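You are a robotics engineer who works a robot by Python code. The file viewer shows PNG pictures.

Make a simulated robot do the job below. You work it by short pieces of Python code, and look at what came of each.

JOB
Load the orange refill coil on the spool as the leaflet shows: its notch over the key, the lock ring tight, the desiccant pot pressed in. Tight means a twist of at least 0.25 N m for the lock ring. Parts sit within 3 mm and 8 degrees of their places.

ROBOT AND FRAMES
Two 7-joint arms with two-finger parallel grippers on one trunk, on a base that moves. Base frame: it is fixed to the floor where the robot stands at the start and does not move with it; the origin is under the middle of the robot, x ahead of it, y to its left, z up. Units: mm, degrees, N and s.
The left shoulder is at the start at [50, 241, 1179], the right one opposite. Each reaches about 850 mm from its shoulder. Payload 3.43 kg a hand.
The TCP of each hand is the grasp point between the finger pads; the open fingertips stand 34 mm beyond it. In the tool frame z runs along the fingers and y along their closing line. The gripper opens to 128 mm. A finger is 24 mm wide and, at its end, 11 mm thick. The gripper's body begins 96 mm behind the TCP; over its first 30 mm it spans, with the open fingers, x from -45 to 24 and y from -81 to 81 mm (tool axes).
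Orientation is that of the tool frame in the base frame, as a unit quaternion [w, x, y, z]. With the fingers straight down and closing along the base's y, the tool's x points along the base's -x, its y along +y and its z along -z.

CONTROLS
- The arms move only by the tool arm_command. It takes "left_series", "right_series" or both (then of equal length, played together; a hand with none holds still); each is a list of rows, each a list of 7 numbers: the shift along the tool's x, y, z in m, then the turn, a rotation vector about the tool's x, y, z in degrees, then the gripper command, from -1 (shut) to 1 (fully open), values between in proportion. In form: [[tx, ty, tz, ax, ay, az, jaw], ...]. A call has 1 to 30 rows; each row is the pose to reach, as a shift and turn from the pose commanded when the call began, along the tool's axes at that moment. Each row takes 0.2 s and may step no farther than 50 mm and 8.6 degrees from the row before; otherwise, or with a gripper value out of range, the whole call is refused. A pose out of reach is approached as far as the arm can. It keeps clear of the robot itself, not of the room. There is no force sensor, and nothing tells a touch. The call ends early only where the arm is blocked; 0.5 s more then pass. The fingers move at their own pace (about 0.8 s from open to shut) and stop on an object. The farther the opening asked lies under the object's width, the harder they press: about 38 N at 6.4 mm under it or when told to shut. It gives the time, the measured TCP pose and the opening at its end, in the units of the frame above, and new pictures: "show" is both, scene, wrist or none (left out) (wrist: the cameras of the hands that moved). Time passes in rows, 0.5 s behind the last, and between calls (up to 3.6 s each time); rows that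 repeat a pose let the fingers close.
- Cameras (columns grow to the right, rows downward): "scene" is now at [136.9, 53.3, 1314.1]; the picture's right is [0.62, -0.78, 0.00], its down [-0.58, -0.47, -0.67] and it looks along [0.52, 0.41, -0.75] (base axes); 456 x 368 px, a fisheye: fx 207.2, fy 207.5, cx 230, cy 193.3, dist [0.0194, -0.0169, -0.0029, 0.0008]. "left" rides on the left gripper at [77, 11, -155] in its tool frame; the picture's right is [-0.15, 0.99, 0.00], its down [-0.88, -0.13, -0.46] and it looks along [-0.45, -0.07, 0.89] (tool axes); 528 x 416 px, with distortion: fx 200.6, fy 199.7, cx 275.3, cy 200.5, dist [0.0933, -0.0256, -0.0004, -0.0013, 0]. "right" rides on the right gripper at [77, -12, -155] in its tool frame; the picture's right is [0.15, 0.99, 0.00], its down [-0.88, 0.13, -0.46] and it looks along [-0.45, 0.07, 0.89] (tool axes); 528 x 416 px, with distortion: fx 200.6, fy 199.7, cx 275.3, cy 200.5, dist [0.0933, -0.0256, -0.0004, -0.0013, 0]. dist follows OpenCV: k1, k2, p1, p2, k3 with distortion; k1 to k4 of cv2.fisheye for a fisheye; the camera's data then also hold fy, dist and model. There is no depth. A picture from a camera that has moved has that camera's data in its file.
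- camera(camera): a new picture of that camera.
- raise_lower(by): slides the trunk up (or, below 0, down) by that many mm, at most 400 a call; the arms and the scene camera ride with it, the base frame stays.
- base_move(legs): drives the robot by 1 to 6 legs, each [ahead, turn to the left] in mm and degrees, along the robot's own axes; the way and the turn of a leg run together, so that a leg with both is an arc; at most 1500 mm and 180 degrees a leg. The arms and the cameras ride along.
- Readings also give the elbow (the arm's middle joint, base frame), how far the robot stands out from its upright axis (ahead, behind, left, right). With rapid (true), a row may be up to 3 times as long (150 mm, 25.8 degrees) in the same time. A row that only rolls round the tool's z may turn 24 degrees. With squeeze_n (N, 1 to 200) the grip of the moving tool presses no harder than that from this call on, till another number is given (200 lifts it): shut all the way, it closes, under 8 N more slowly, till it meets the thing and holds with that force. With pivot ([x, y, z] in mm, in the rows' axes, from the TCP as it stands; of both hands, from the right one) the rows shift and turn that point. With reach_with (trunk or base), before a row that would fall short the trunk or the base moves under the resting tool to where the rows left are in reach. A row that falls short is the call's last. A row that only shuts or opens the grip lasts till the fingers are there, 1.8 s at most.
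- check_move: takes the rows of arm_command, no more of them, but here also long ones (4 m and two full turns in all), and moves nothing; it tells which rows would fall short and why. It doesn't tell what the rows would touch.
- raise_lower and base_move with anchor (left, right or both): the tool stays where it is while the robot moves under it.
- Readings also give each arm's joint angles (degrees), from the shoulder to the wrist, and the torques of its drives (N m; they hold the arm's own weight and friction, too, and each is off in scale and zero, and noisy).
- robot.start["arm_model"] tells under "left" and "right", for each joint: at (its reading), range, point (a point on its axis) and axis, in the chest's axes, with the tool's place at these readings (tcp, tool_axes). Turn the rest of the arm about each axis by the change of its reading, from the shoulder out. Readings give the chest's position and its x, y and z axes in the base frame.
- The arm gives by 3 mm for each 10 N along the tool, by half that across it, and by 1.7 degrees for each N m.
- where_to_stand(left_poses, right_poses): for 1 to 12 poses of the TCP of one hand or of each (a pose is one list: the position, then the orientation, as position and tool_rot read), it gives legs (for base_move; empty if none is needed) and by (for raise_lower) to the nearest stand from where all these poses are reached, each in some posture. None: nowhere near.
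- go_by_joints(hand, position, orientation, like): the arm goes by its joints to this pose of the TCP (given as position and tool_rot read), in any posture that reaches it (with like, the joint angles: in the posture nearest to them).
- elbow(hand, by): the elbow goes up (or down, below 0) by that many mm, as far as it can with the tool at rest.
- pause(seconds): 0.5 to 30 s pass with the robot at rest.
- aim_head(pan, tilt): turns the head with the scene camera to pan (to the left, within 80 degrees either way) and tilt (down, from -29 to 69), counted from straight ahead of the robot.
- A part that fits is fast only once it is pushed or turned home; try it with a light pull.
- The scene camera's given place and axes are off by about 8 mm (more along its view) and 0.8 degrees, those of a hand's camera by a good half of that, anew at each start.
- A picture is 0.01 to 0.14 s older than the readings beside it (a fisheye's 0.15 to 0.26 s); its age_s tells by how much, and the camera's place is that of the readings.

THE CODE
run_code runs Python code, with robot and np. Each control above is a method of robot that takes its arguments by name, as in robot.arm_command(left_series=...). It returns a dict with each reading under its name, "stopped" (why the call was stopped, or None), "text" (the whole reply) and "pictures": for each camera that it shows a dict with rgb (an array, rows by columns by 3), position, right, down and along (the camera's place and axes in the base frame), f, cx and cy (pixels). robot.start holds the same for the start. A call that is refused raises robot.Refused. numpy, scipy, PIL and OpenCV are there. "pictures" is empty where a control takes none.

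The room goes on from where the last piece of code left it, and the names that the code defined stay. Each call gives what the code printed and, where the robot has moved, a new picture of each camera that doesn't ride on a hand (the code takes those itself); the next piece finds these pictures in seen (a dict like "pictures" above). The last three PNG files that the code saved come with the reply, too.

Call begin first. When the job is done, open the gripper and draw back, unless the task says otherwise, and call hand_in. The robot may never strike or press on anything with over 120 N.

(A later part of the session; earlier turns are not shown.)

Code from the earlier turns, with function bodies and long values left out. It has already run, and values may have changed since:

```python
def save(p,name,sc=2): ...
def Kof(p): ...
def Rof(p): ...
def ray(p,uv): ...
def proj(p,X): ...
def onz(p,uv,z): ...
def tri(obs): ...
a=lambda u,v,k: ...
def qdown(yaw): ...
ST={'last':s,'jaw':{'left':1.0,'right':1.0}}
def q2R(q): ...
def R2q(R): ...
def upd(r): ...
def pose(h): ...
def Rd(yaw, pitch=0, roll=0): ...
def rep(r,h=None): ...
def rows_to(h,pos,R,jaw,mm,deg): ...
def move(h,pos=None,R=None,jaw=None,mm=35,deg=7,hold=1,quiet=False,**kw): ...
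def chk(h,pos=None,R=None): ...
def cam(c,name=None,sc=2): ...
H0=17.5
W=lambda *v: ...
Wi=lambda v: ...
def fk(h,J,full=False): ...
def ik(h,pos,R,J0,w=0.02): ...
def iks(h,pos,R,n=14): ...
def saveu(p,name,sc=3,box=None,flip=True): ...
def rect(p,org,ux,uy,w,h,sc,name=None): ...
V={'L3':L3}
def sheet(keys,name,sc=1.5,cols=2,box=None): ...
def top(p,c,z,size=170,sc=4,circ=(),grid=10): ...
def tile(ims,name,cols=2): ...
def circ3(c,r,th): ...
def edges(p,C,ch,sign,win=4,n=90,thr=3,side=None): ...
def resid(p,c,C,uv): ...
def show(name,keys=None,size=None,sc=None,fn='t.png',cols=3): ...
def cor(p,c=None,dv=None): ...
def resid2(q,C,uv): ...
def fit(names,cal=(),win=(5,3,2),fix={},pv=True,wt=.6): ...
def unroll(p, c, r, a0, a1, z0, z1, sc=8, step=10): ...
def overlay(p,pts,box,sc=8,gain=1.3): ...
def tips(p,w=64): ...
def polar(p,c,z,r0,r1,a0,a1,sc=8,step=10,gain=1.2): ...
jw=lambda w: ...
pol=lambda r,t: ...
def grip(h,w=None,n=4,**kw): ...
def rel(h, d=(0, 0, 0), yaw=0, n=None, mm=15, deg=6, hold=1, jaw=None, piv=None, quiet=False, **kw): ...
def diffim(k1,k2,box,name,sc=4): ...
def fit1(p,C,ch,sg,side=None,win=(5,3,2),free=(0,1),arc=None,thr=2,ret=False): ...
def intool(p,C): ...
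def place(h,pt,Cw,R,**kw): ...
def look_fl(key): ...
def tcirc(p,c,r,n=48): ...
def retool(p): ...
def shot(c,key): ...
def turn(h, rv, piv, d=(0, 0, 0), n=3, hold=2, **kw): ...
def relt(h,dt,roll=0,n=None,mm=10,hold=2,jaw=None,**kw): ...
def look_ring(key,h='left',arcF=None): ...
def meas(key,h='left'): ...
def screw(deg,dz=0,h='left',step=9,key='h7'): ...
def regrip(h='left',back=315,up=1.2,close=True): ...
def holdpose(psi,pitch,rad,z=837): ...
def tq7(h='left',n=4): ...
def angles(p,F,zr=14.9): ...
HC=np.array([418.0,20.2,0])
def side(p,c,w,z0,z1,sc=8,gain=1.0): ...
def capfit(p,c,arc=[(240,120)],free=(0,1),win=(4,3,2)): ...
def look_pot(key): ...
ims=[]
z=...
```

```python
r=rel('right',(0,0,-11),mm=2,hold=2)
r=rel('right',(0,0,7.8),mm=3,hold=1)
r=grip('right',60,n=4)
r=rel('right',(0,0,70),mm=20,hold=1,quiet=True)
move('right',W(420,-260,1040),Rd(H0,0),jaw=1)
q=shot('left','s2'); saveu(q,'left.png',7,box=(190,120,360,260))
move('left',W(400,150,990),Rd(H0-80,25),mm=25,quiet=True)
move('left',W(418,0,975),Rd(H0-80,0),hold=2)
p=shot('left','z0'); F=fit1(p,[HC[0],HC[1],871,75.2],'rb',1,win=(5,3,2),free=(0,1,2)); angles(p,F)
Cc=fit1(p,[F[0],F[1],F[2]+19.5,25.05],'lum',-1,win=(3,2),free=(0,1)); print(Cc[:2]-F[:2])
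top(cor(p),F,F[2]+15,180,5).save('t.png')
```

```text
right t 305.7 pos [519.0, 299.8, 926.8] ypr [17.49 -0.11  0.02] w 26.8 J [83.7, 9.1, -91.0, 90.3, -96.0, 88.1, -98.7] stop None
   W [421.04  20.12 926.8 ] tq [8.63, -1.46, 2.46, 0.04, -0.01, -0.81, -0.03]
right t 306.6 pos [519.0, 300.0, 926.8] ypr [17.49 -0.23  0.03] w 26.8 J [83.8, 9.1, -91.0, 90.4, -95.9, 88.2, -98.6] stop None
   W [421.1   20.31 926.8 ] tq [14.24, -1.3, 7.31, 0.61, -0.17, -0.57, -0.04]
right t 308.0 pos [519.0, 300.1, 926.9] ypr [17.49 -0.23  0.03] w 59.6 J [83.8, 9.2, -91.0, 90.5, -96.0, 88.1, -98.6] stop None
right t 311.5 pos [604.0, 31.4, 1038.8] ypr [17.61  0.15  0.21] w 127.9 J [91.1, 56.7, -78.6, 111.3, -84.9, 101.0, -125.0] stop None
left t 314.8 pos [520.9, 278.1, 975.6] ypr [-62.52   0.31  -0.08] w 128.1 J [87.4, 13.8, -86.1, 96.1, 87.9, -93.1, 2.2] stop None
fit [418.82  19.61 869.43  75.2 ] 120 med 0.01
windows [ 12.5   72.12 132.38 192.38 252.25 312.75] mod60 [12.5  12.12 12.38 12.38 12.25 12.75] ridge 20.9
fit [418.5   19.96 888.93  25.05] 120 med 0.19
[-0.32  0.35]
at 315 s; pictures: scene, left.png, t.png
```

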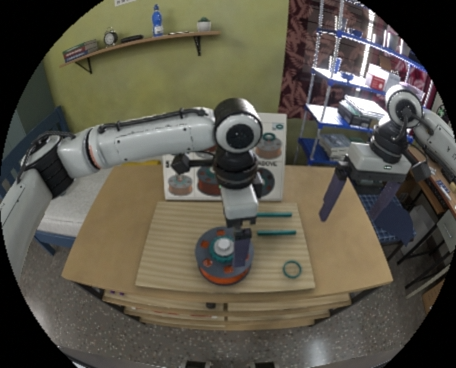

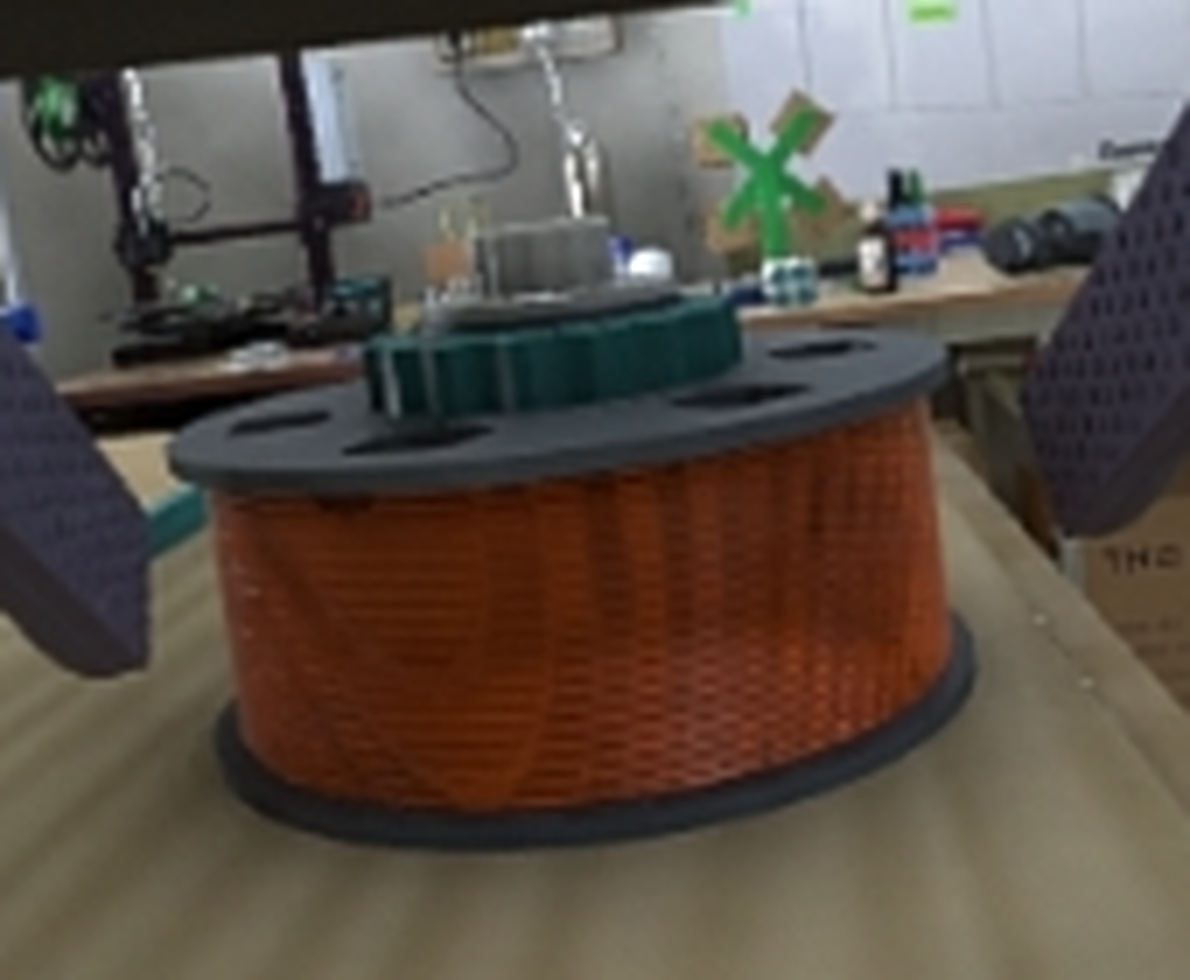

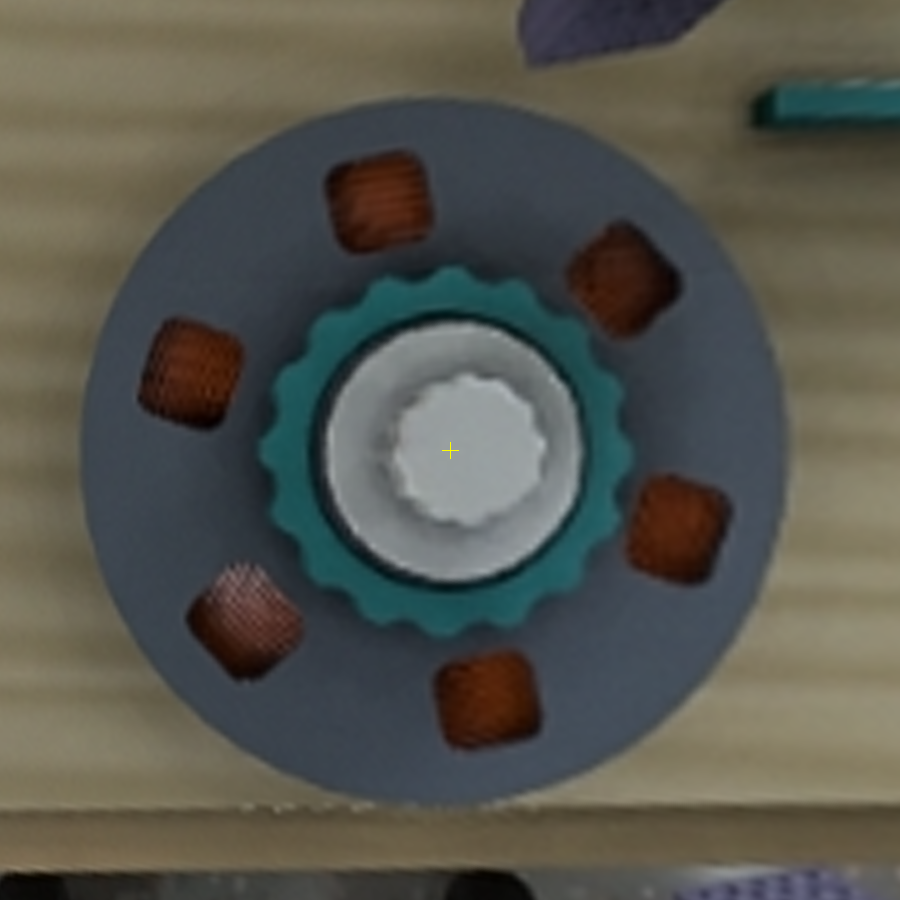

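```python
move('left',W(410,120,1030),Rd(H0-50,0),quiet=True)
move('left',W(400,330,1050),Rd(H0,0),jaw=1)
save(cam('scene'),'scene.png',3); rep(ST['last'])
```

```text
left t 318.7 pos [405.0, 591.4, 1050.5] ypr [17.36  0.24  0.08] w 128.1 J [89.8, 69.2, -74.6, 113.2, 95.8, -103.9, 44.7] stop None
left t 318.7 pos [405.0, 591.4, 1050.5] ypr [17.36  0.24  0.08] w 128.1 J [89.8, 69.2, -74.6, 113.2, 95.8, -103.9, 44.7] stop None
right t 318.7 pos [604.2, 31.3, 1038.4] ypr [17.61  0.13  0.1 ] w 127.9 J [91.3, 56.5, -78.5, 111.2, -84.8, 101.3, -124.8] stop None
at 319 s; pictures: scene, scene.png
```

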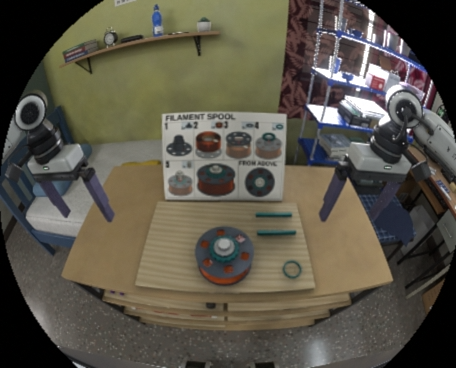

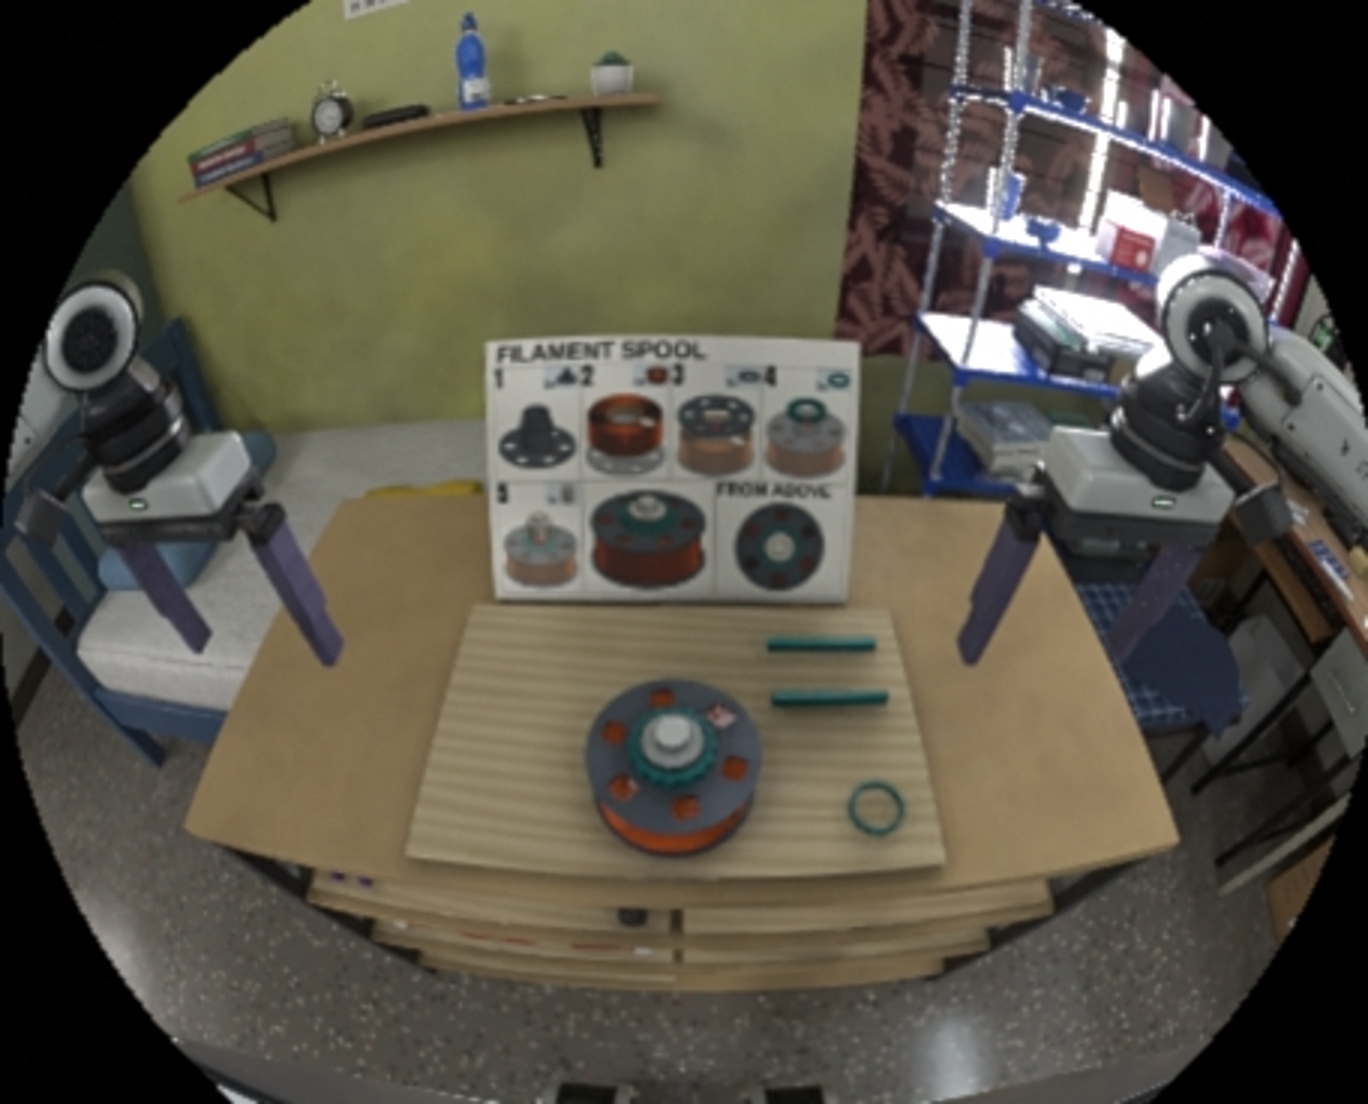

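Request:
hand_in()

```text
Handed in.
```

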